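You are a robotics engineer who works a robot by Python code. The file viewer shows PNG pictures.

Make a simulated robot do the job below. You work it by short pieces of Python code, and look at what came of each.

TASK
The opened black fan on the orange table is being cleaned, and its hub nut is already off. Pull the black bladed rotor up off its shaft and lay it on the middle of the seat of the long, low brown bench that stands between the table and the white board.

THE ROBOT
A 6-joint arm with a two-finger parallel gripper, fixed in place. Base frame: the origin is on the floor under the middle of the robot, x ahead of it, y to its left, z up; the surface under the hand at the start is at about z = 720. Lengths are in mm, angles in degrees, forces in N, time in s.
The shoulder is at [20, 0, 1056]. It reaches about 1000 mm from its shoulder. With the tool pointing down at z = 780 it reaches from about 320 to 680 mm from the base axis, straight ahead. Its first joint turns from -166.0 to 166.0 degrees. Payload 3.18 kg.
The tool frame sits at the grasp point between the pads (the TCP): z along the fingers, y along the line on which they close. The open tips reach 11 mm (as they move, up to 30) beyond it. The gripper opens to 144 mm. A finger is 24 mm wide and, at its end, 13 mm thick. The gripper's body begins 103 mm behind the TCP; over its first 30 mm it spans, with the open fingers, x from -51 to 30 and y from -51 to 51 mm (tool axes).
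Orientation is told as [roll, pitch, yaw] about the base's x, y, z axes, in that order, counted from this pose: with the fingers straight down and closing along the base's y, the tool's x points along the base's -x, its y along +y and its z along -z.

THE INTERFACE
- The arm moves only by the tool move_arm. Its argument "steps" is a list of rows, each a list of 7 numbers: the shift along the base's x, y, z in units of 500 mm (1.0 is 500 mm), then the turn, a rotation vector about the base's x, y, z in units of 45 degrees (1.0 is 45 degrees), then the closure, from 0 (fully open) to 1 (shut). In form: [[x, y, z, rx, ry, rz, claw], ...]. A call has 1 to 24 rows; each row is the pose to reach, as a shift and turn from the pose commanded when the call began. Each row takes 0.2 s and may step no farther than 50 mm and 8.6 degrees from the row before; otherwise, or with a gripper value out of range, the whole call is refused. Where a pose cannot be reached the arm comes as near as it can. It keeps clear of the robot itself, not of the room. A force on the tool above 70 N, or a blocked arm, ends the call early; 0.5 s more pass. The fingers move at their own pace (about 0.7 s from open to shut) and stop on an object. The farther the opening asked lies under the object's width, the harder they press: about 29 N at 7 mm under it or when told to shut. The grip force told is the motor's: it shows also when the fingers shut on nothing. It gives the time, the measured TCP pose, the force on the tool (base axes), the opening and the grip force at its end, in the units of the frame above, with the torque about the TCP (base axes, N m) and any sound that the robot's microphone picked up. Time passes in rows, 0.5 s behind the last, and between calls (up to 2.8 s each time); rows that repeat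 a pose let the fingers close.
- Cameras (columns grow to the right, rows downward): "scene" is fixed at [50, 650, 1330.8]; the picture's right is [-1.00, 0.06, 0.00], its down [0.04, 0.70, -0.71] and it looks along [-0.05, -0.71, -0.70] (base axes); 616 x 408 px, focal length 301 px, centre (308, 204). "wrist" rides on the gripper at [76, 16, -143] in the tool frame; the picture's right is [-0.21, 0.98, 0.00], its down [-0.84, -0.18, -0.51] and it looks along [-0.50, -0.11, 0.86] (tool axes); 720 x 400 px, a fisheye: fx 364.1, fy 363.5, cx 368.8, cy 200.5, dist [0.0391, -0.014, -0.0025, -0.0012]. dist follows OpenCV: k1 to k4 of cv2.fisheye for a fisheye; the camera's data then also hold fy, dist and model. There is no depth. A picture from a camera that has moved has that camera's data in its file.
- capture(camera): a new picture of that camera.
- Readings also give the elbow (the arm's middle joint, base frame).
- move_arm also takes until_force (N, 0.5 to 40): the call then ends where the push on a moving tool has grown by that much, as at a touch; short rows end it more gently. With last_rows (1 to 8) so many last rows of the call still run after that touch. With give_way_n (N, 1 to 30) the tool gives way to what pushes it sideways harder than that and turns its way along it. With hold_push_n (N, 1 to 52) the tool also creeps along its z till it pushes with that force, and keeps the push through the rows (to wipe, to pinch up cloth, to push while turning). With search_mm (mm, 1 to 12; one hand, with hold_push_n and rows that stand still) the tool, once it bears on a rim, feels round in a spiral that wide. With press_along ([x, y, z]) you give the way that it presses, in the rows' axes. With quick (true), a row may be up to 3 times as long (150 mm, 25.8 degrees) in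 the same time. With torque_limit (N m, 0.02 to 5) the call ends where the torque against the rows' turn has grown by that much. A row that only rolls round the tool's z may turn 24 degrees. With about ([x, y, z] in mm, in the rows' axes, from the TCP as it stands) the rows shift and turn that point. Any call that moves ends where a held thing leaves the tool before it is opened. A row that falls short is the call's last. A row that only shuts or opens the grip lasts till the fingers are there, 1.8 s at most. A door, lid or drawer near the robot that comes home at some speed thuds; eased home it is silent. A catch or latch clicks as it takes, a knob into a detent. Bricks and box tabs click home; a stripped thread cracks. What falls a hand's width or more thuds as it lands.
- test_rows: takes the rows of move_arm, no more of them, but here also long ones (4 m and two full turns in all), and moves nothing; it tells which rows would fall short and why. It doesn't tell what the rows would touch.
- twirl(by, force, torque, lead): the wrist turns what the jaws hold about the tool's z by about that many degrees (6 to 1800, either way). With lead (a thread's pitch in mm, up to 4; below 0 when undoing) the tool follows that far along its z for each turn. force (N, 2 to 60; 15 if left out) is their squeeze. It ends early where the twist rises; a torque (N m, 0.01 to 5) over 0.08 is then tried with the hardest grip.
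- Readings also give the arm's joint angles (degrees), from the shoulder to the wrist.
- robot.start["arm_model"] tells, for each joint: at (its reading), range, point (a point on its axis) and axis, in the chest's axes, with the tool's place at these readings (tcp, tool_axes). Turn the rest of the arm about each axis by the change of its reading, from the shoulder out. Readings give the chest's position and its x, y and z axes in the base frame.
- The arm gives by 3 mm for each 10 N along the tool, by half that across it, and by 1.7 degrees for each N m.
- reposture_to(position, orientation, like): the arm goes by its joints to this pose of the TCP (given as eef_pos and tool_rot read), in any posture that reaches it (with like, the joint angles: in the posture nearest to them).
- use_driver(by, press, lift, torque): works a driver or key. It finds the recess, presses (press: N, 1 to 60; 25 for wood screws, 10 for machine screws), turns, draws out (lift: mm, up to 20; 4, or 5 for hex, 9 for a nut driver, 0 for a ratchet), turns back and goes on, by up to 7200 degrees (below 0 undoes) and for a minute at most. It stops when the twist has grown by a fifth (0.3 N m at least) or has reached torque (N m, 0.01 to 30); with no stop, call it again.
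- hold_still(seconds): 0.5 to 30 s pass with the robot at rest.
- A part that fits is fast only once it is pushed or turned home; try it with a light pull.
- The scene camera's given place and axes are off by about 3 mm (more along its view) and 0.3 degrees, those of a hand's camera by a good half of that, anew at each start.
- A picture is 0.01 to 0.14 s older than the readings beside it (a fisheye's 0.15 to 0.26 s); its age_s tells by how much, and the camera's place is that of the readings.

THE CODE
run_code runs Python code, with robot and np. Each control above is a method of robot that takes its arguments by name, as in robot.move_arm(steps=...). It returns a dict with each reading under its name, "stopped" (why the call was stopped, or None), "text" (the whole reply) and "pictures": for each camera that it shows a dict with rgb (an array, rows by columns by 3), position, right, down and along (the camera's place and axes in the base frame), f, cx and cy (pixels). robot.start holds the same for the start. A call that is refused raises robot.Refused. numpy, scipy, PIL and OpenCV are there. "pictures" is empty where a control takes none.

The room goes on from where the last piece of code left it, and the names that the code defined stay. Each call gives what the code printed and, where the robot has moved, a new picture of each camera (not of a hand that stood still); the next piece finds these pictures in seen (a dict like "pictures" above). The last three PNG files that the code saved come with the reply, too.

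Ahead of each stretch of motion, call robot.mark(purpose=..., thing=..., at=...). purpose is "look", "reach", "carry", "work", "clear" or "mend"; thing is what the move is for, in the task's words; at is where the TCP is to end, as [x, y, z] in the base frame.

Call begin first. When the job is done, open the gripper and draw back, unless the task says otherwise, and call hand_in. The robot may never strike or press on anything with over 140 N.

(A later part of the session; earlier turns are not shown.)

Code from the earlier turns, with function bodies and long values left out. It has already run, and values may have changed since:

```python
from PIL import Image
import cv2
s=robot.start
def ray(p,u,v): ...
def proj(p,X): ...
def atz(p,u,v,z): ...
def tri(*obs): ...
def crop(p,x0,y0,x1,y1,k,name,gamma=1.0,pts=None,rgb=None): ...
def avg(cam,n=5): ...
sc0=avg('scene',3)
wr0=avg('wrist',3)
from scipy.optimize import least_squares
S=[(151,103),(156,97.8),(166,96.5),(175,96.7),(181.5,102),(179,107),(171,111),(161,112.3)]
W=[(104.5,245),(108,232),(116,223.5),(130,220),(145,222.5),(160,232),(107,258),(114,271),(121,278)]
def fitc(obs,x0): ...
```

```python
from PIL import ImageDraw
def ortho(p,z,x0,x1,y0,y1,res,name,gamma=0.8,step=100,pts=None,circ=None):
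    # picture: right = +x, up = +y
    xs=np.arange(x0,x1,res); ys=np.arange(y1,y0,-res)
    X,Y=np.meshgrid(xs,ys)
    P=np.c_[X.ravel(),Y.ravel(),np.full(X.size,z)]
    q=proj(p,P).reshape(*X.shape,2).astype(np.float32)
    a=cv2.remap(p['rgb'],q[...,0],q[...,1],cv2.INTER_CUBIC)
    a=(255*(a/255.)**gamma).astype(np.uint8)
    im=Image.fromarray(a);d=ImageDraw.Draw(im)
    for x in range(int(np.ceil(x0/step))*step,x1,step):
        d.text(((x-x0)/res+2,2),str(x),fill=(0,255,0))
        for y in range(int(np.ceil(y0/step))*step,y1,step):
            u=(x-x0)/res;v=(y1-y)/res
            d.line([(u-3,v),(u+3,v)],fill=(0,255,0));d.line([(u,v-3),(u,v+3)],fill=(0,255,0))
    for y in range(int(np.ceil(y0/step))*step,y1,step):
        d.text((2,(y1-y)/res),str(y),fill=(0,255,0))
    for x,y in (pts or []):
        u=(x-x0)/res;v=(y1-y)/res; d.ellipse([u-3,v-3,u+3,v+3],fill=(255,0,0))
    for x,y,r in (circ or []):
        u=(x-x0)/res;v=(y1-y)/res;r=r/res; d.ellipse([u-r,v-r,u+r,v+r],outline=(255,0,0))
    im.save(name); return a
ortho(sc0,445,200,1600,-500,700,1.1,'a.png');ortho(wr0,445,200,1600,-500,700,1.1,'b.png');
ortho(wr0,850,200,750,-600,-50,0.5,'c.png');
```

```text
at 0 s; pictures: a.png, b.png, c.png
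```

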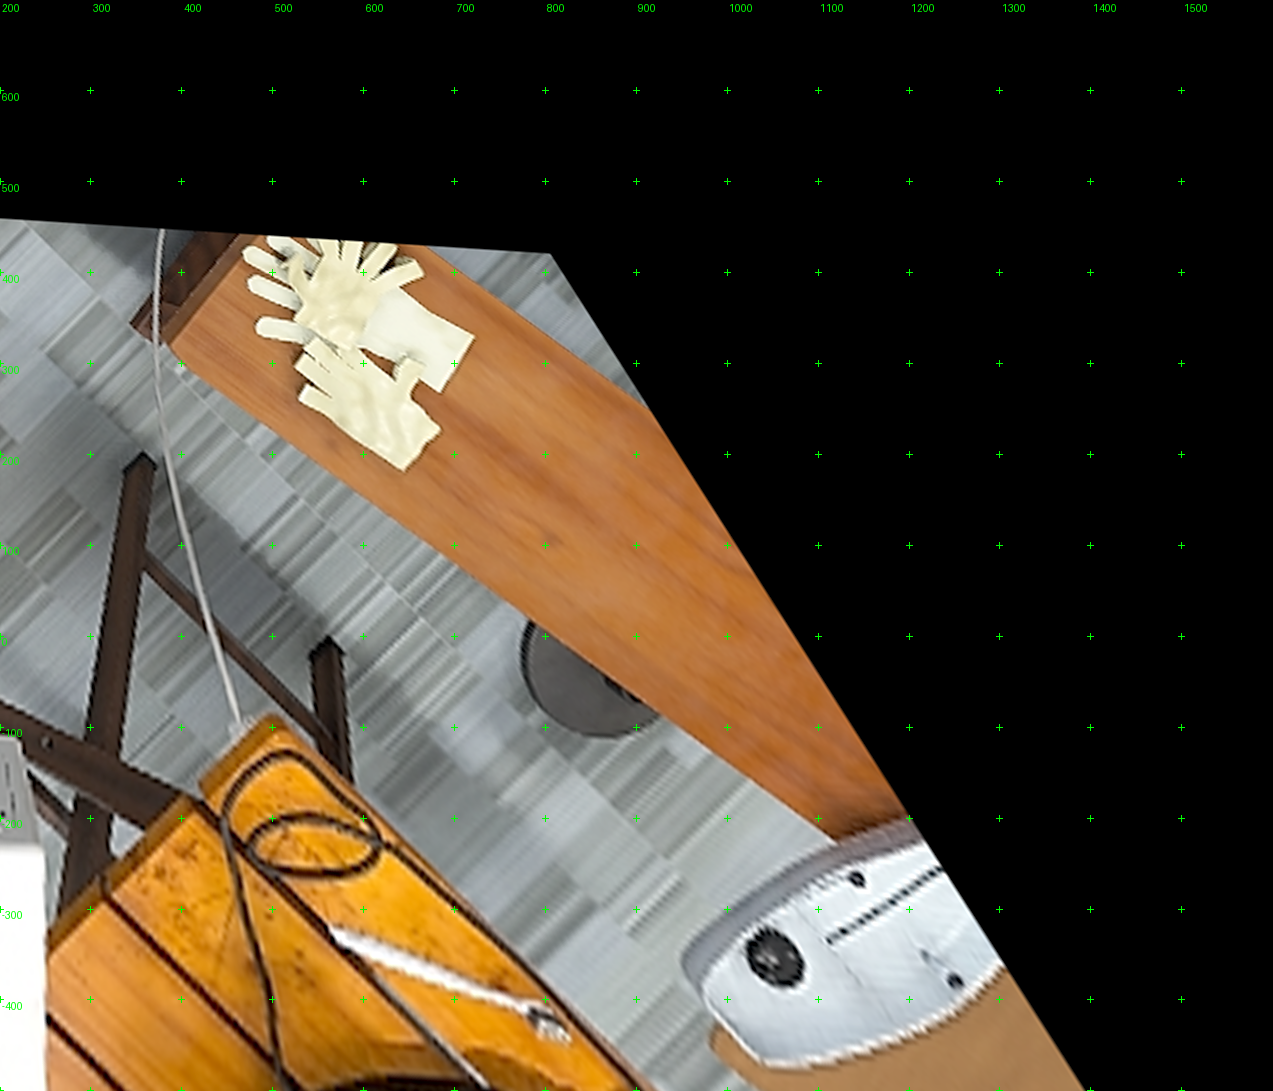

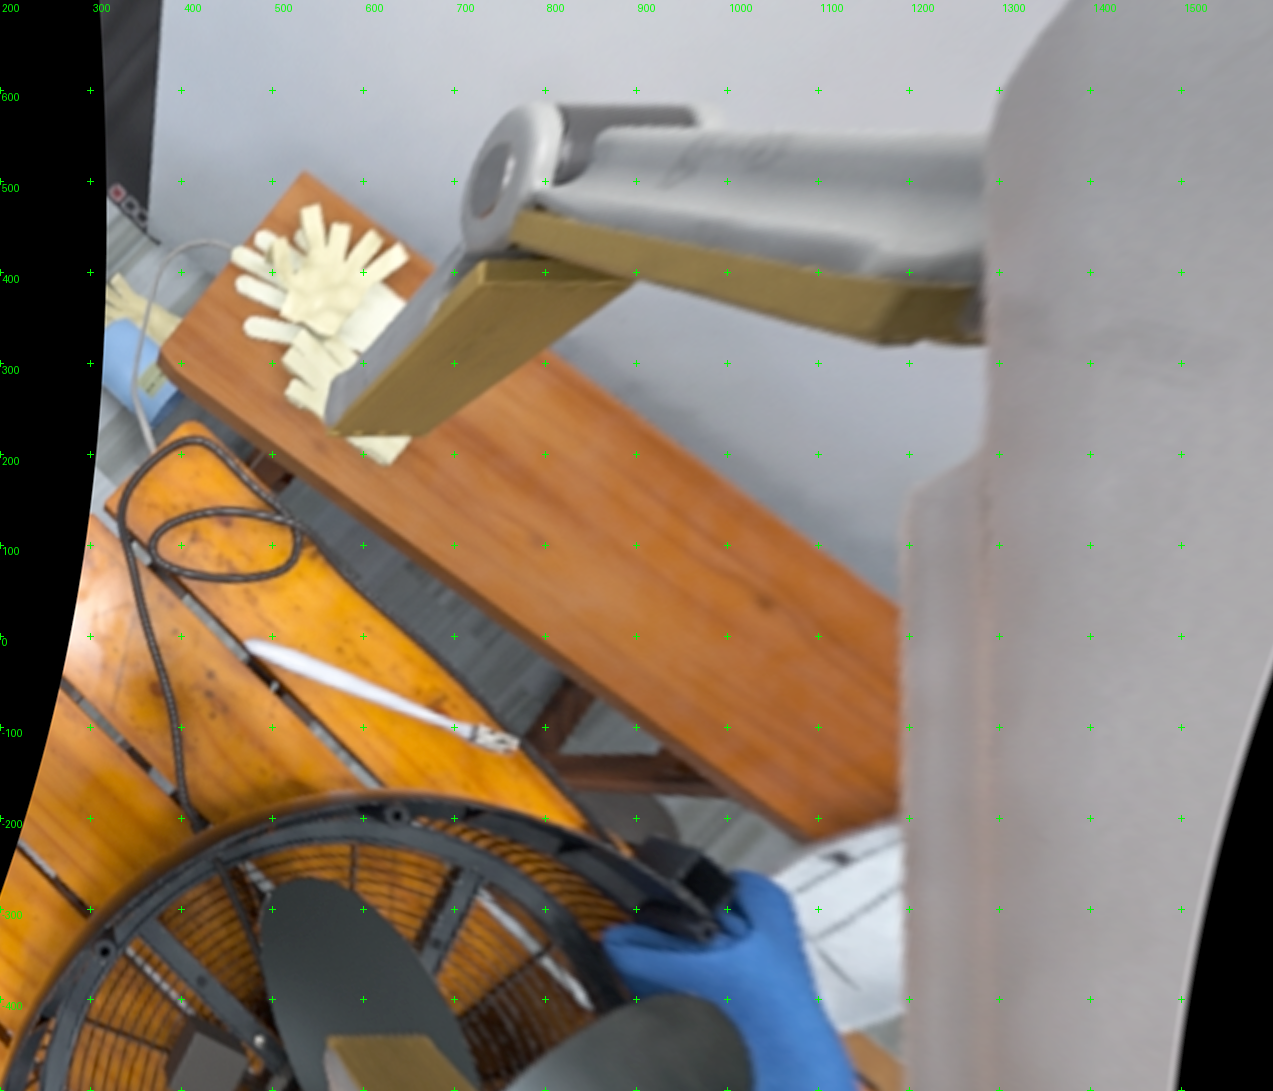

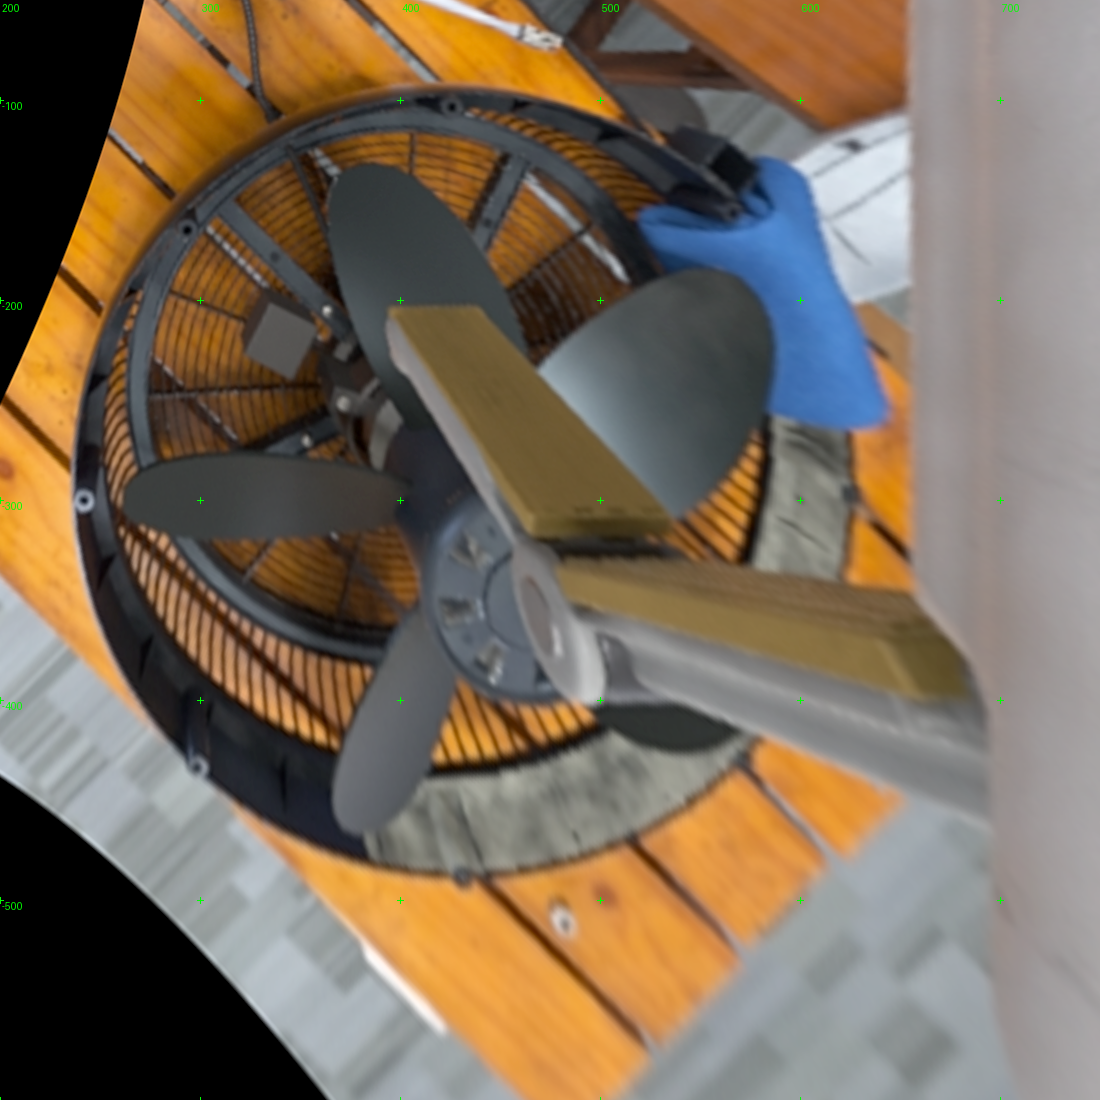

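```python
from scipy.spatial.transform import Rotation as Rot
am=s['arm_model']; CH=np.array([0,0,1056.])
R0=np.diag([-1.,1,-1])
def fk(q,full=False):
    Rm=np.eye(3);t=np.zeros(3);pts=[]
    for i in range(7):
        ax=np.array(am['axis'][i]);pt=np.array(am['point'][i])
        pts.append(Rm@pt+t+CH)
        if np.linalg.norm(ax)<.5: continue
        r=Rot.from_rotvec(ax/np.linalg.norm(ax)*np.radians(q[i]-am['at'][i])).as_matrix()
        t=Rm@(pt-r@pt)+t;Rm=Rm@r
    P=Rm@np.array(am['tcp'])+t+CH;T=Rm@np.array(am['tool_axes']).T
    return (P,T,np.array(pts)) if full else (P,T)
def ori(tilt,az):
    return Rot.from_euler('z',az,degrees=True).as_matrix()@Rot.from_euler('y',-tilt,degrees=True).as_matrix()@R0
idx=[0,1,3,4,5,6]
lo=np.array(am['range'])[idx,0];hi=np.array(am['range'])[idx,1]
def ik(P,T,q0):
    def f(x):
        q=np.zeros(7);q[idx]=x;p,t=fk(q)
        return np.r_[p-P,300*Rot.from_matrix(t@T.T).as_rotvec(),0.002*(x-np.array(q0)[idx])]
    r=least_squares(f,np.clip(np.array(q0,float)[idx],lo+.01,hi-.01),bounds=(lo,hi))
    q=np.zeros(7);q[idx]=r.x;return q.round(1),round(float(np.linalg.norm(r.fun[:6])),1)
cmdP=np.array(s['eef_pos'],float);cmdT=R0.copy()
def row(P,T,c):
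    return [*((np.array(P)-cmdP)/500),*(Rot.from_matrix(T@cmdT.T).as_rotvec(degrees=True)/45),c]
q0=np.array(s['joint angles'])
print(fk(q0))
for tilt in (35,45,50,55):
    print(tilt,ik(np.array([455,-317,866]),ori(tilt,-36),[36,30,0,135,0,-30,0]))
for tilt in (40,45,50,55):
  for r in (830,840,850):
    az=5.5;P=np.array([20+(r-20)*np.cos(np.radians(az)),(r-20)*np.sin(np.radians(az)),515])
    t=robot.test_rows(steps=[[float(v) for v in row(P,ori(tilt,az),0)]])
    print(tilt,r,ik(P,ori(tilt,az),[-5,100,0,30,0,10,0]),t['text'])
```

```text
(array([354.8579008 , -54.23368842, 991.01424774]), array([[-1.00000007e+00,  1.13457394e-04,  7.67748926e-05],
       [ 1.13536403e-04,  1.00000001e+00, -1.29998687e-05],
       [-7.67763665e-05, -1.29911570e-05, -1.00000010e+00]]))
35 (array([ 36.1,  29. ,   0. , 129. ,  -0.3, -13. ,   0.2]), 0.0)
45 (array([ 3.610e+01,  3.110e+01,  0.000e+00,  1.357e+02, -2.000e-01,
       -3.180e+01,  1.000e-01]), 0.0)
50 (array([ 36.1,  33.2,   0. , 138.4,  -0.2, -41.6,   0. ]), 0.0)
55 (array([ 36.1,  35.9,   0. , 140.6,  -0.2, -51.5,   0. ]), 0.0)
40 830 (array([-5.500e+00,  1.029e+02,  0.000e+00,  3.240e+01,  1.000e-01,
        4.700e+00, -1.000e-01]), 0.0) would fall short: row 1 (row 1: the arm can't take that pose from this posture; short by 301.0 mm and 18.0 degrees; another posture of the arm reaches the last pose)
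40 840 (array([ -5.5, 107.4,   0. ,  21.8,   0. ,  10.8,  -0. ]), 0.0) would fall short: row 1 (row 1: the arm can't take that pose from this posture; short by 279.0 mm and 16.0 degrees; another posture of the arm reaches the last pose)
40 850 (array([ -5.5, 111.7,   0. ,  12. ,   0. ,  15.9,  -0. ]), 5.9) would fall short: row 1 (row 1: joint 4 at its end (1 is at the shoulder); short by 39.0 mm and 2.0 degrees; no clear posture reaches the last pose from here)
45 830 (array([-5.50e+00,  1.02e+02,  0.00e+00,  3.82e+01, -1.00e-01, -5.20e+00,
        1.00e-01]), 0.0) would fall short: row 1 (row 1: the arm can't take that pose from this posture; short by 362.0 mm and 24.0 degrees; another posture of the arm reaches the last pose)
45 840 (array([ -5.5, 104.8,   0. ,  31.3,  -0.3,  -1. ,   0.3]), 0.0) would fall short: row 1 (row 1: the arm can't take that pose from this posture; short by 353.0 mm and 24.0 degrees; another posture of the arm reaches the last pose)
45 850 (array([-5.500e+00,  1.099e+02,  0.000e+00,  1.940e+01,  0.000e+00,
        5.800e+00, -1.000e-01]), 0.0) would fall short: row 1 (row 1: the arm can't take that pose from this posture; short by 346.0 mm and 22.0 degrees; another posture of the arm reaches the last pose)
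50 830 (array([ -5.5, 102.3,   0. ,  41.4,  -0. , -13.7,   0. ]), 0.0) would fall short: row 1 (row 1: the arm can't take that pose from this posture; short by 397.0 mm and 30.0 degrees; another posture of the arm reaches the last pose)
50 840 (array([ -5.5, 104.6,   0. ,  35.5,  -0. , -10.1,   0. ]), 0.0) would fall short: row 1 (row 1: the arm can't take that pose from this posture; short by 390.0 mm and 28.0 degrees; another posture of the arm reaches the last pose)
50 850 (array([-5.500e+00,  1.079e+02,  0.000e+00,  2.750e+01, -1.000e-01,
       -5.400e+00,  1.000e-01]), 0.0) would fall short: row 1 (row 1: the arm can't take that pose from this posture; short by 394.0 mm and 28.0 degrees; another posture of the arm reaches the last pose)
55 830 (array([ -5.5, 103.6,   0. ,  42.7,  -0. , -21.3,   0. ]), 0.0) would fall short: row 1 (row 1: the arm can't take that pose from this posture; short by 423.0 mm and 35.0 degrees; another posture of the arm reaches the last pose)
55 840 (array([ -5.5, 105.7,   0. ,  37.2,  -0. , -17.9,   0. ]), 0.0) would fall short: row 1 (row 1: the arm can't take that pose from this posture; short by 426.0 mm and 34.0 degrees; another posture of the arm reaches the last pose)
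55 850 (array([ -5.5, 108.5,   0. ,  30.1,  -0. , -13.6,   0. ]), 0.0) would fall short: row 1 (row 1: the arm can't take that pose from this posture; short by 419.0 mm and 34.0 degrees; another posture of the arm reaches the last pose)
at 0 s; pictures: scene, wrist
```

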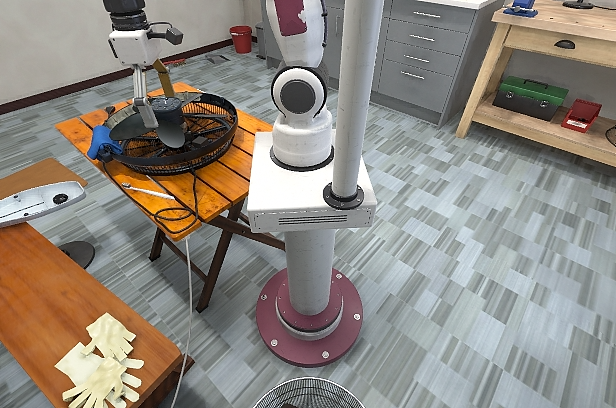

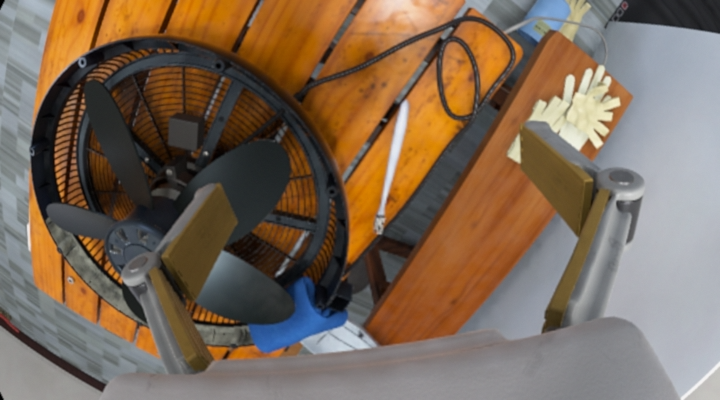

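```python
np.set_printoptions(suppress=True,precision=2,linewidth=150)
def row(P,T,c):
    return [float(v) for v in [*((np.array(P)-cmdP)/500),*(Rot.from_matrix(T@cmdT.T).as_rotvec(degrees=True)/45),c]]
def cyl(r,az,z): return np.array([20+r*np.cos(np.radians(az)),r*np.sin(np.radians(az)),z])
def tocyl(P): return np.array([np.hypot(P[0]-20,P[1]),np.degrees(np.arctan2(P[1],P[0]-20)),P[2]])
def cpath(ws,ns):
    out=[]
    for a,b,n in zip(ws[:-1],ws[1:],ns):
        for k in range(1,n+1):
            w=np.array(a)+(np.array(b)-np.array(a))*k/n
            out.append((cyl(*w[:3]),ori(w[3],w[1])))
    return out
w0=[*tocyl(cmdP),0]
for tilt in (45,50,55):
  for r in (810,820,826,832):
    ps=cpath([w0,[500,-36,940,tilt],[538,-36,866,tilt],[538,-36,960,tilt],[800,5.5,900,tilt],[r,5.5,515,tilt]],[9,1,1,7,6])
    print(tilt,r,robot.test_rows(steps=[row(P,T,0) for P,T in ps])['text'])
```

```text
45 810 every row is in reach
45 820 every row is in reach
45 826 every row is in reach
45 832 every row is in reach
50 810 every row is in reach
50 820 every row is in reach
50 826 every row is in reach
50 832 every row is in reach
55 810 every row is in reach
55 820 every row is in reach
55 826 every row is in reach
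55 832 every row is in reach
at 0 s; pictures: scene, wrist
```

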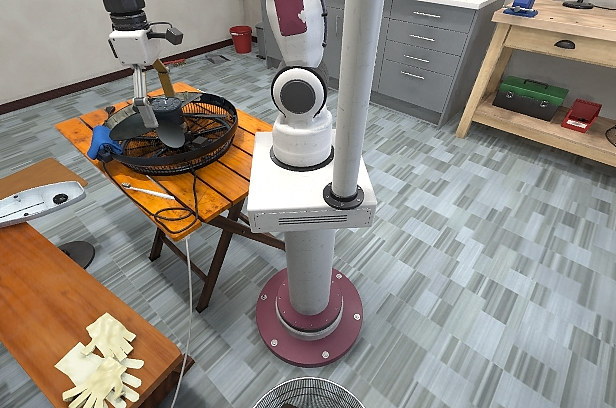

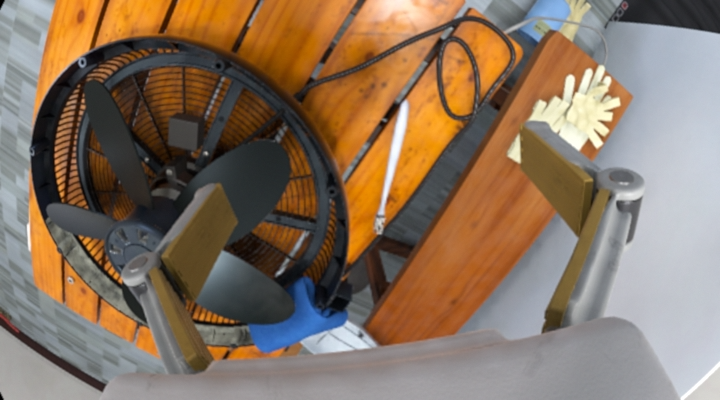

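```python
def camat(P,T):
    p=dict(wr0); P0=np.array(s['eef_pos'])
    M=T@R0.T
    p['position']=P+M@(wr0['position']-P0)
    for k in('right','down','along'):p[k]=M@wr0[k]
    return p
for w in [(440,-24,975,25),(450,-27,975,28),(460,-30,975,30),(470,-30,970,32),(480,-33,965,35)]:
    P=cyl(*w[:3]);T=ori(w[3],w[1]);c=camat(P,T)
    print(w,ik(P,T,q0),c['position'])
    print(proj(c,[[458,-320,871],[1290,-345,445],[1435,-140,445],[1450,-460,445],[1600,-260,445],[535,510,445],[310,-300,840],[400,-470,840]]).round().tolist())
```

```text
(440, -24, 975, 25) (array([ 24. ,   5.7,   0. , 133.1,   0. ,  16.3,  -0. ]), 0.0) [ 311.32 -111.2  1071.03]
[[249.0, 178.0], [466.0, 200.0], [535.0, 195.0], [454.0, 231.0], [515.0, 226.0], [683.0, -154.0], [127.0, 41.0], [130.0, 190.0]]
(450, -27, 975, 28) (array([ 27. ,   6.1,   0. , 134. ,   0. ,  12. ,  -0. ]), 0.0) [ 309.69 -128.64 1064.17]
[[274.0, 160.0], [484.0, 176.0], [552.0, 170.0], [472.0, 208.0], [533.0, 201.0], [688.0, -178.0], [140.0, 22.0], [148.0, 179.0]]
(460, -30, 975, 30) (array([ 30. ,   6.8,   0. , 134. ,   0. ,   9.2,  -0. ]), 0.0) [ 308.59 -147.11 1059.46]
[[302.0, 143.0], [503.0, 157.0], [571.0, 149.0], [491.0, 190.0], [551.0, 182.0], [691.0, -197.0], [157.0, 3.0], [168.0, 169.0]]
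(470, -30, 970, 32) (array([ 30. ,   8.3,   0. , 134.4,   0.1,   5.4,  -0.1]), 0.0) [ 314.77 -150.67 1049.64]
[[296.0, 135.0], [502.0, 146.0], [571.0, 138.0], [489.0, 178.0], [551.0, 171.0], [694.0, -203.0], [143.0, -8.0], [159.0, 163.0]]
(480, -33, 965, 35) (array([ 33. ,   9.7,   0. , 135.5,  -1.7,  -0.2,   1.7]), 0.0) [ 311.54 -169.17 1037.24]
[[327.0, 119.0], [521.0, 123.0], [590.0, 114.0], [508.0, 156.0], [569.0, 147.0], [697.0, -216.0], [157.0, -29.0], [179.0, 153.0]]
at 0 s; pictures: none, as the robot has not moved
```

```python
def go(ps,cs,**kw):
    global cmdP,cmdT,last
    if np.isscalar(cs): cs=[cs]*len(ps)
    r=robot.move_arm(steps=[row(P,T,c) for (P,T),c in zip(ps,cs)],**kw)
    last=r
    if r['stopped'] is None:
        cmdP,cmdT=np.array(ps[-1][0],float),ps[-1][1]
    else:
        cmdP=np.array(r['eef_pos'],float);cmdT=Rot.from_euler('xyz',r['tool_rot'],degrees=True).as_matrix()@R0
    print(r['text']);return r
def spath(ws,n,ease=True):
    # smooth path through cylindrical waypoints (r, az, z, tilt[, yaw offset])
    from scipy.interpolate import PchipInterpolator
    ws=np.array([list(w)+[0]*(5-len(w)) for w in ws],float)
    d=[0]
    for a,b in zip(ws[:-1],ws[1:]):
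        d.append(d[-1]+max(np.linalg.norm(cyl(*a[:3])-cyl(*b[:3])),5.8*np.hypot(a[3]-b[3],a[1]+a[4]-b[1]-b[4])))
    f=PchipInterpolator(np.array(d)/d[-1],ws)
    v=np.ones(n)
    if ease and n>=5: v[0]=v[-1]=.4;v[1]=v[-2]=.8
    t=np.cumsum(v)/v.sum()
    return [(cyl(*w[:3]),ori(w[3],w[1]+w[4])) for w in f(t)]
w1=[445,-25.5,975,28]
ps=spath([w0,w1],8)
print(robot.test_rows(steps=[row(P,T,0) for P,T in ps])['text'])
robot.mark(purpose='reach',thing='black bladed rotor',at=[455,-317,868])
r=go(ps,0)
wr1=avg('wrist',3);sc1=avg('scene',3)
crop(wr1,0,0,720,400,2,'a.png',0.8)
crop(sc1,90,70,250,180,9,'b.png',0.7)
ortho(wr1,445,400,1800,-700,500,1.1,'c.png');
```

```text
every row is in reach
Traceback (most recent call last):
  File "code9", line 28, in <module>
    r=go(ps,0)
  File "code9", line 5, in go
    r=robot.move_arm(steps=[row(P,T,c) for (P,T),c in zip(ps,cs)],**kw)
Refused: row 1 steps farther than a row can; nothing moved
at 0 s; pictures: scene, wrist
```

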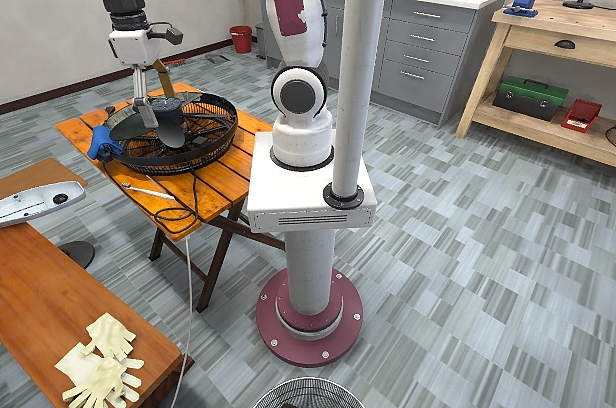

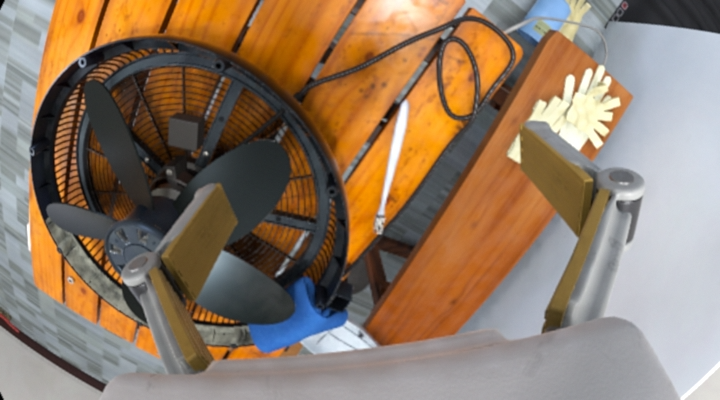

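```python
w0=[*tocyl(cmdP),0,-tocyl(cmdP)[1]]
ps=spath([w0,w1],8)
print(robot.test_rows(steps=[row(P,T,0) for P,T in ps])['text'])
robot.mark(purpose='reach',thing='black bladed rotor',at=[455,-317,868])
r=go(ps,0)
wr1=avg('wrist',3);sc1=avg('scene',3)
crop(wr1,0,0,720,400,2,'a.png',0.8)
crop(sc1,90,70,250,180,9,'b.png',0.7)
ortho(wr1,445,400,1800,-700,500,1.1,'c.png');
```

```text
every row is in reach
clock: 2.1
eef_pos: [421.9, -191.1, 974.2]
tool_rot: [0.3, -28.0, -25.6]
force: [0.4, 0.2, -0.2]
torque: [-0.02, -0.03, -0.02]
gripper_width: 143.7
grasp_force: 0.1
joint angles: [25.6, 5.6, 0.0, 134.8, 1.6, 11.6, -1.6]
elbow: [87.2, -32.1, 1445.4]
joints allow a turn about the tool's z of: [170.0, -170.0]
chest position: [0.6, -0.1, 1056.0]
chest axes: [[1.0, 0.0, 0.0], [0.0, 1.0, 0.0], [0.0, 0.0, 1.0]]
at 2 s; pictures: scene, wrist, a.png, b.png, c.png
```

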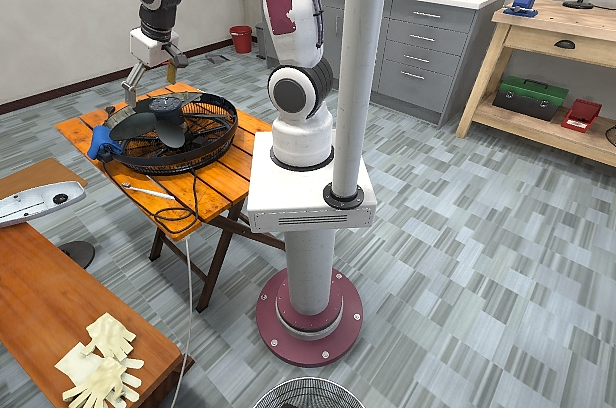

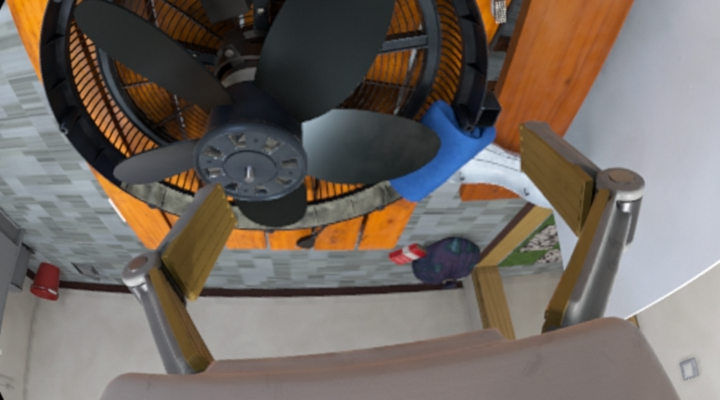

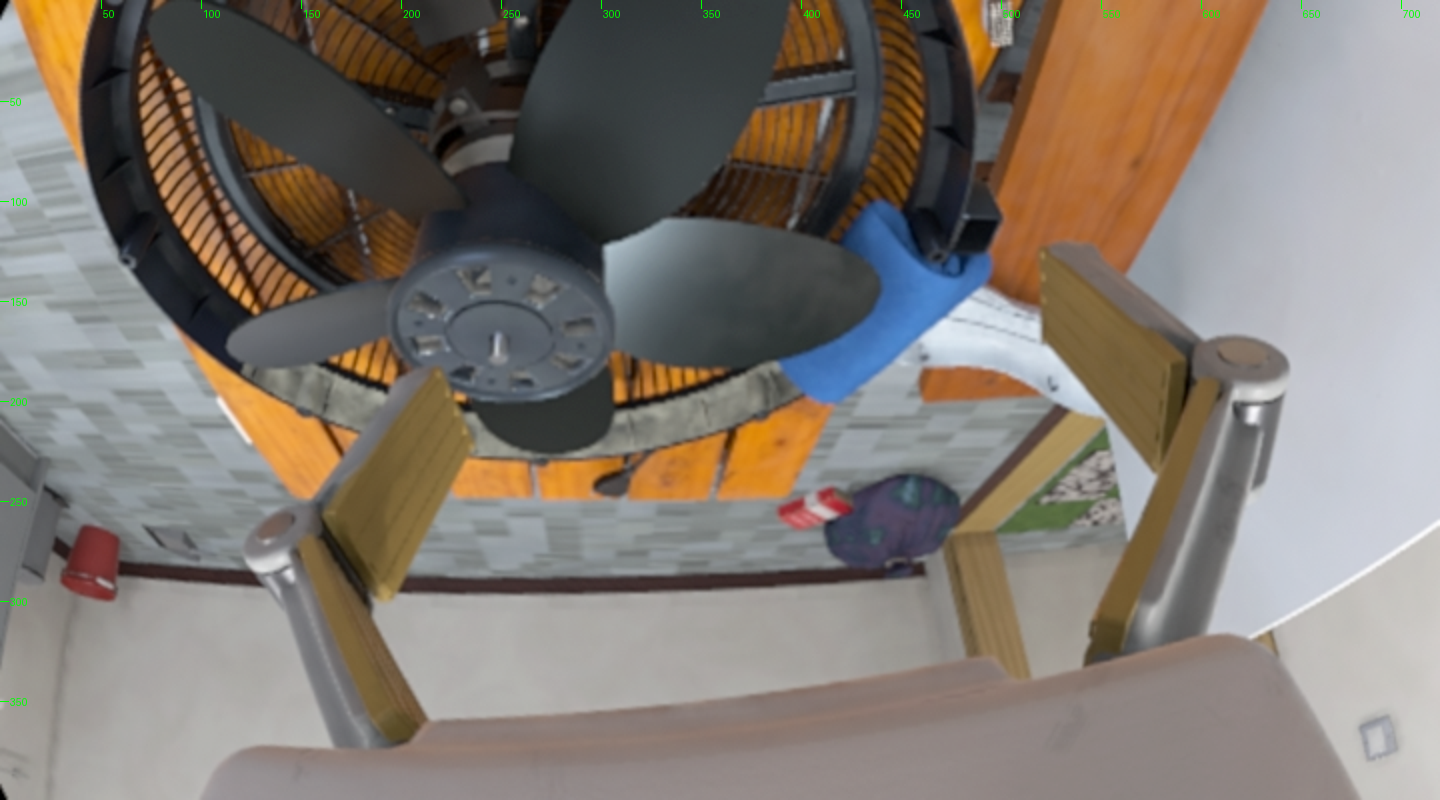

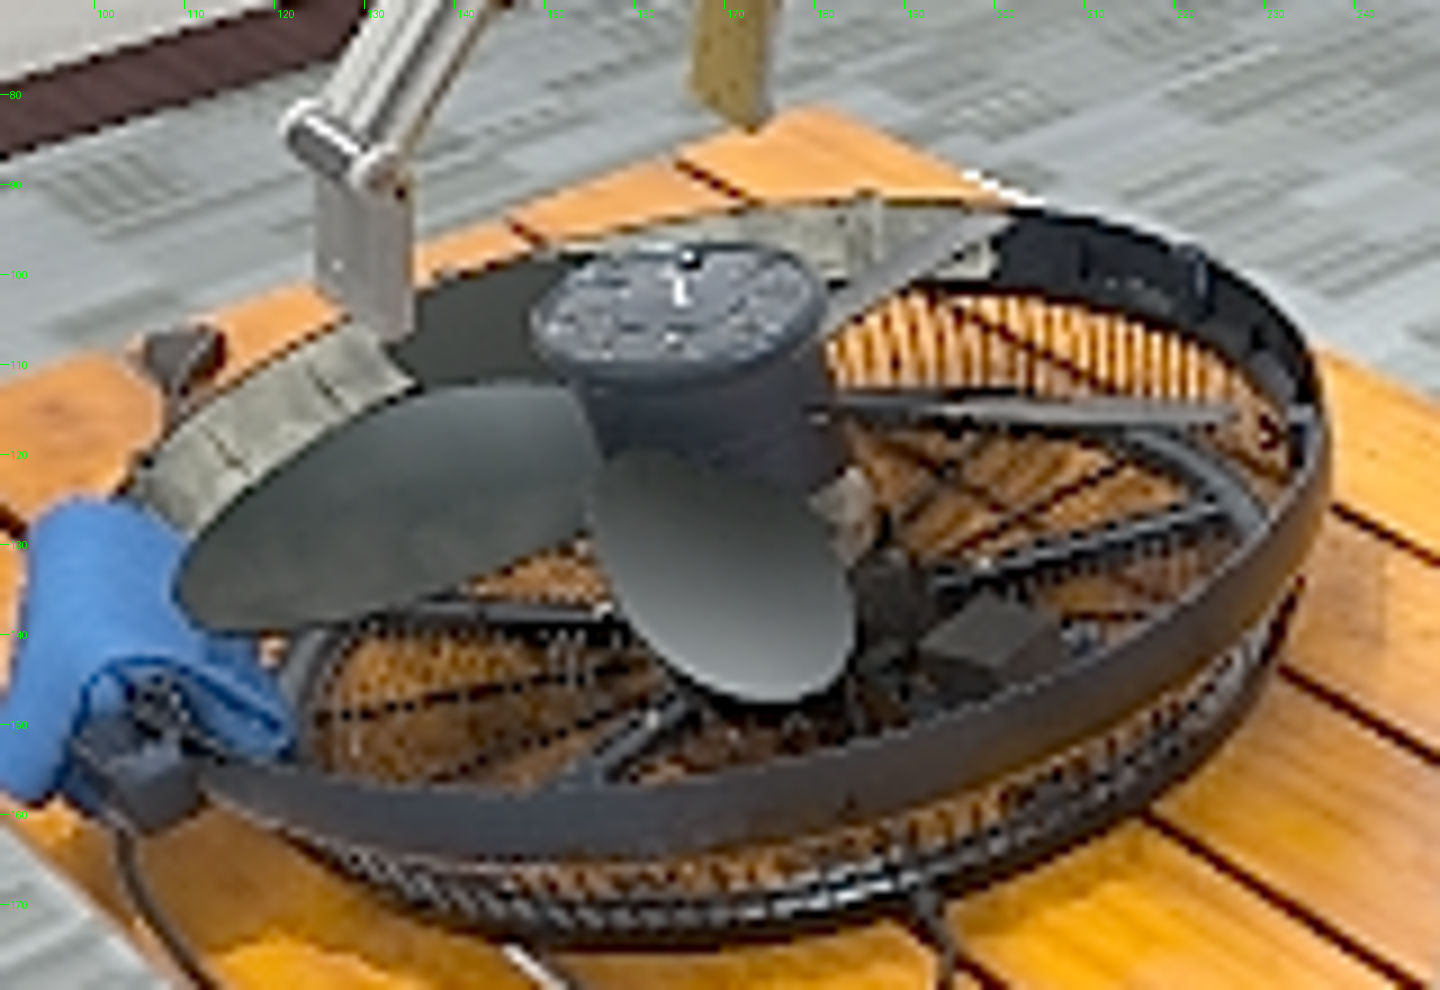

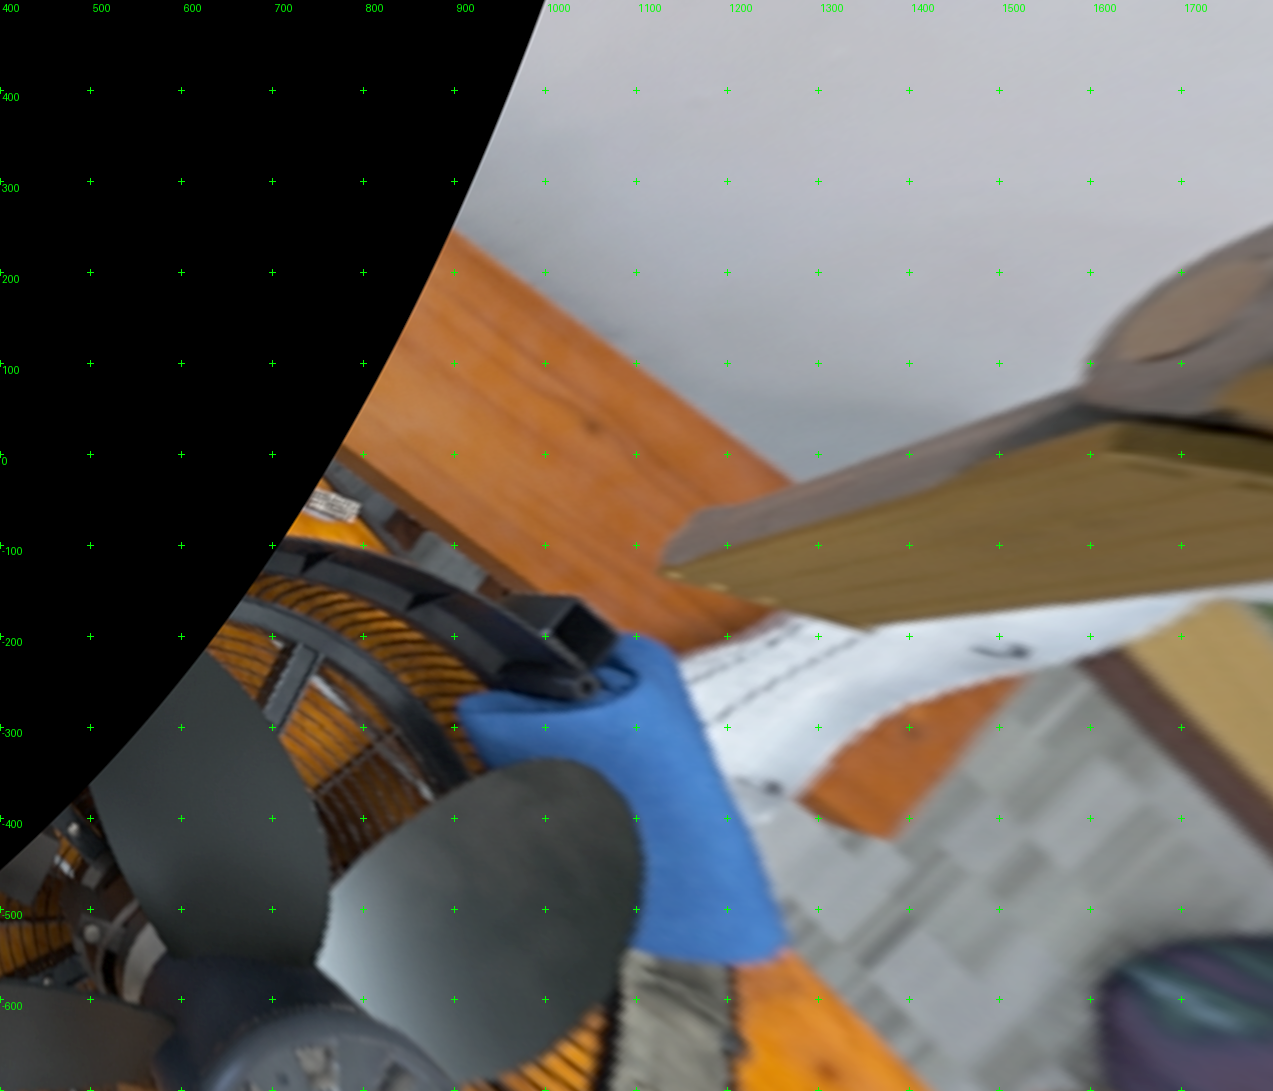

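```python
crop(wr1,180,70,330,215,9,'a.png',0.6)
crop(wr1,30,0,480,240,4,'b.png',0.6)
crop(wr0,20,60,320,340,5,'c.png',0.6)
```

```text
at 2 s; pictures: a.png, b.png, c.png
```

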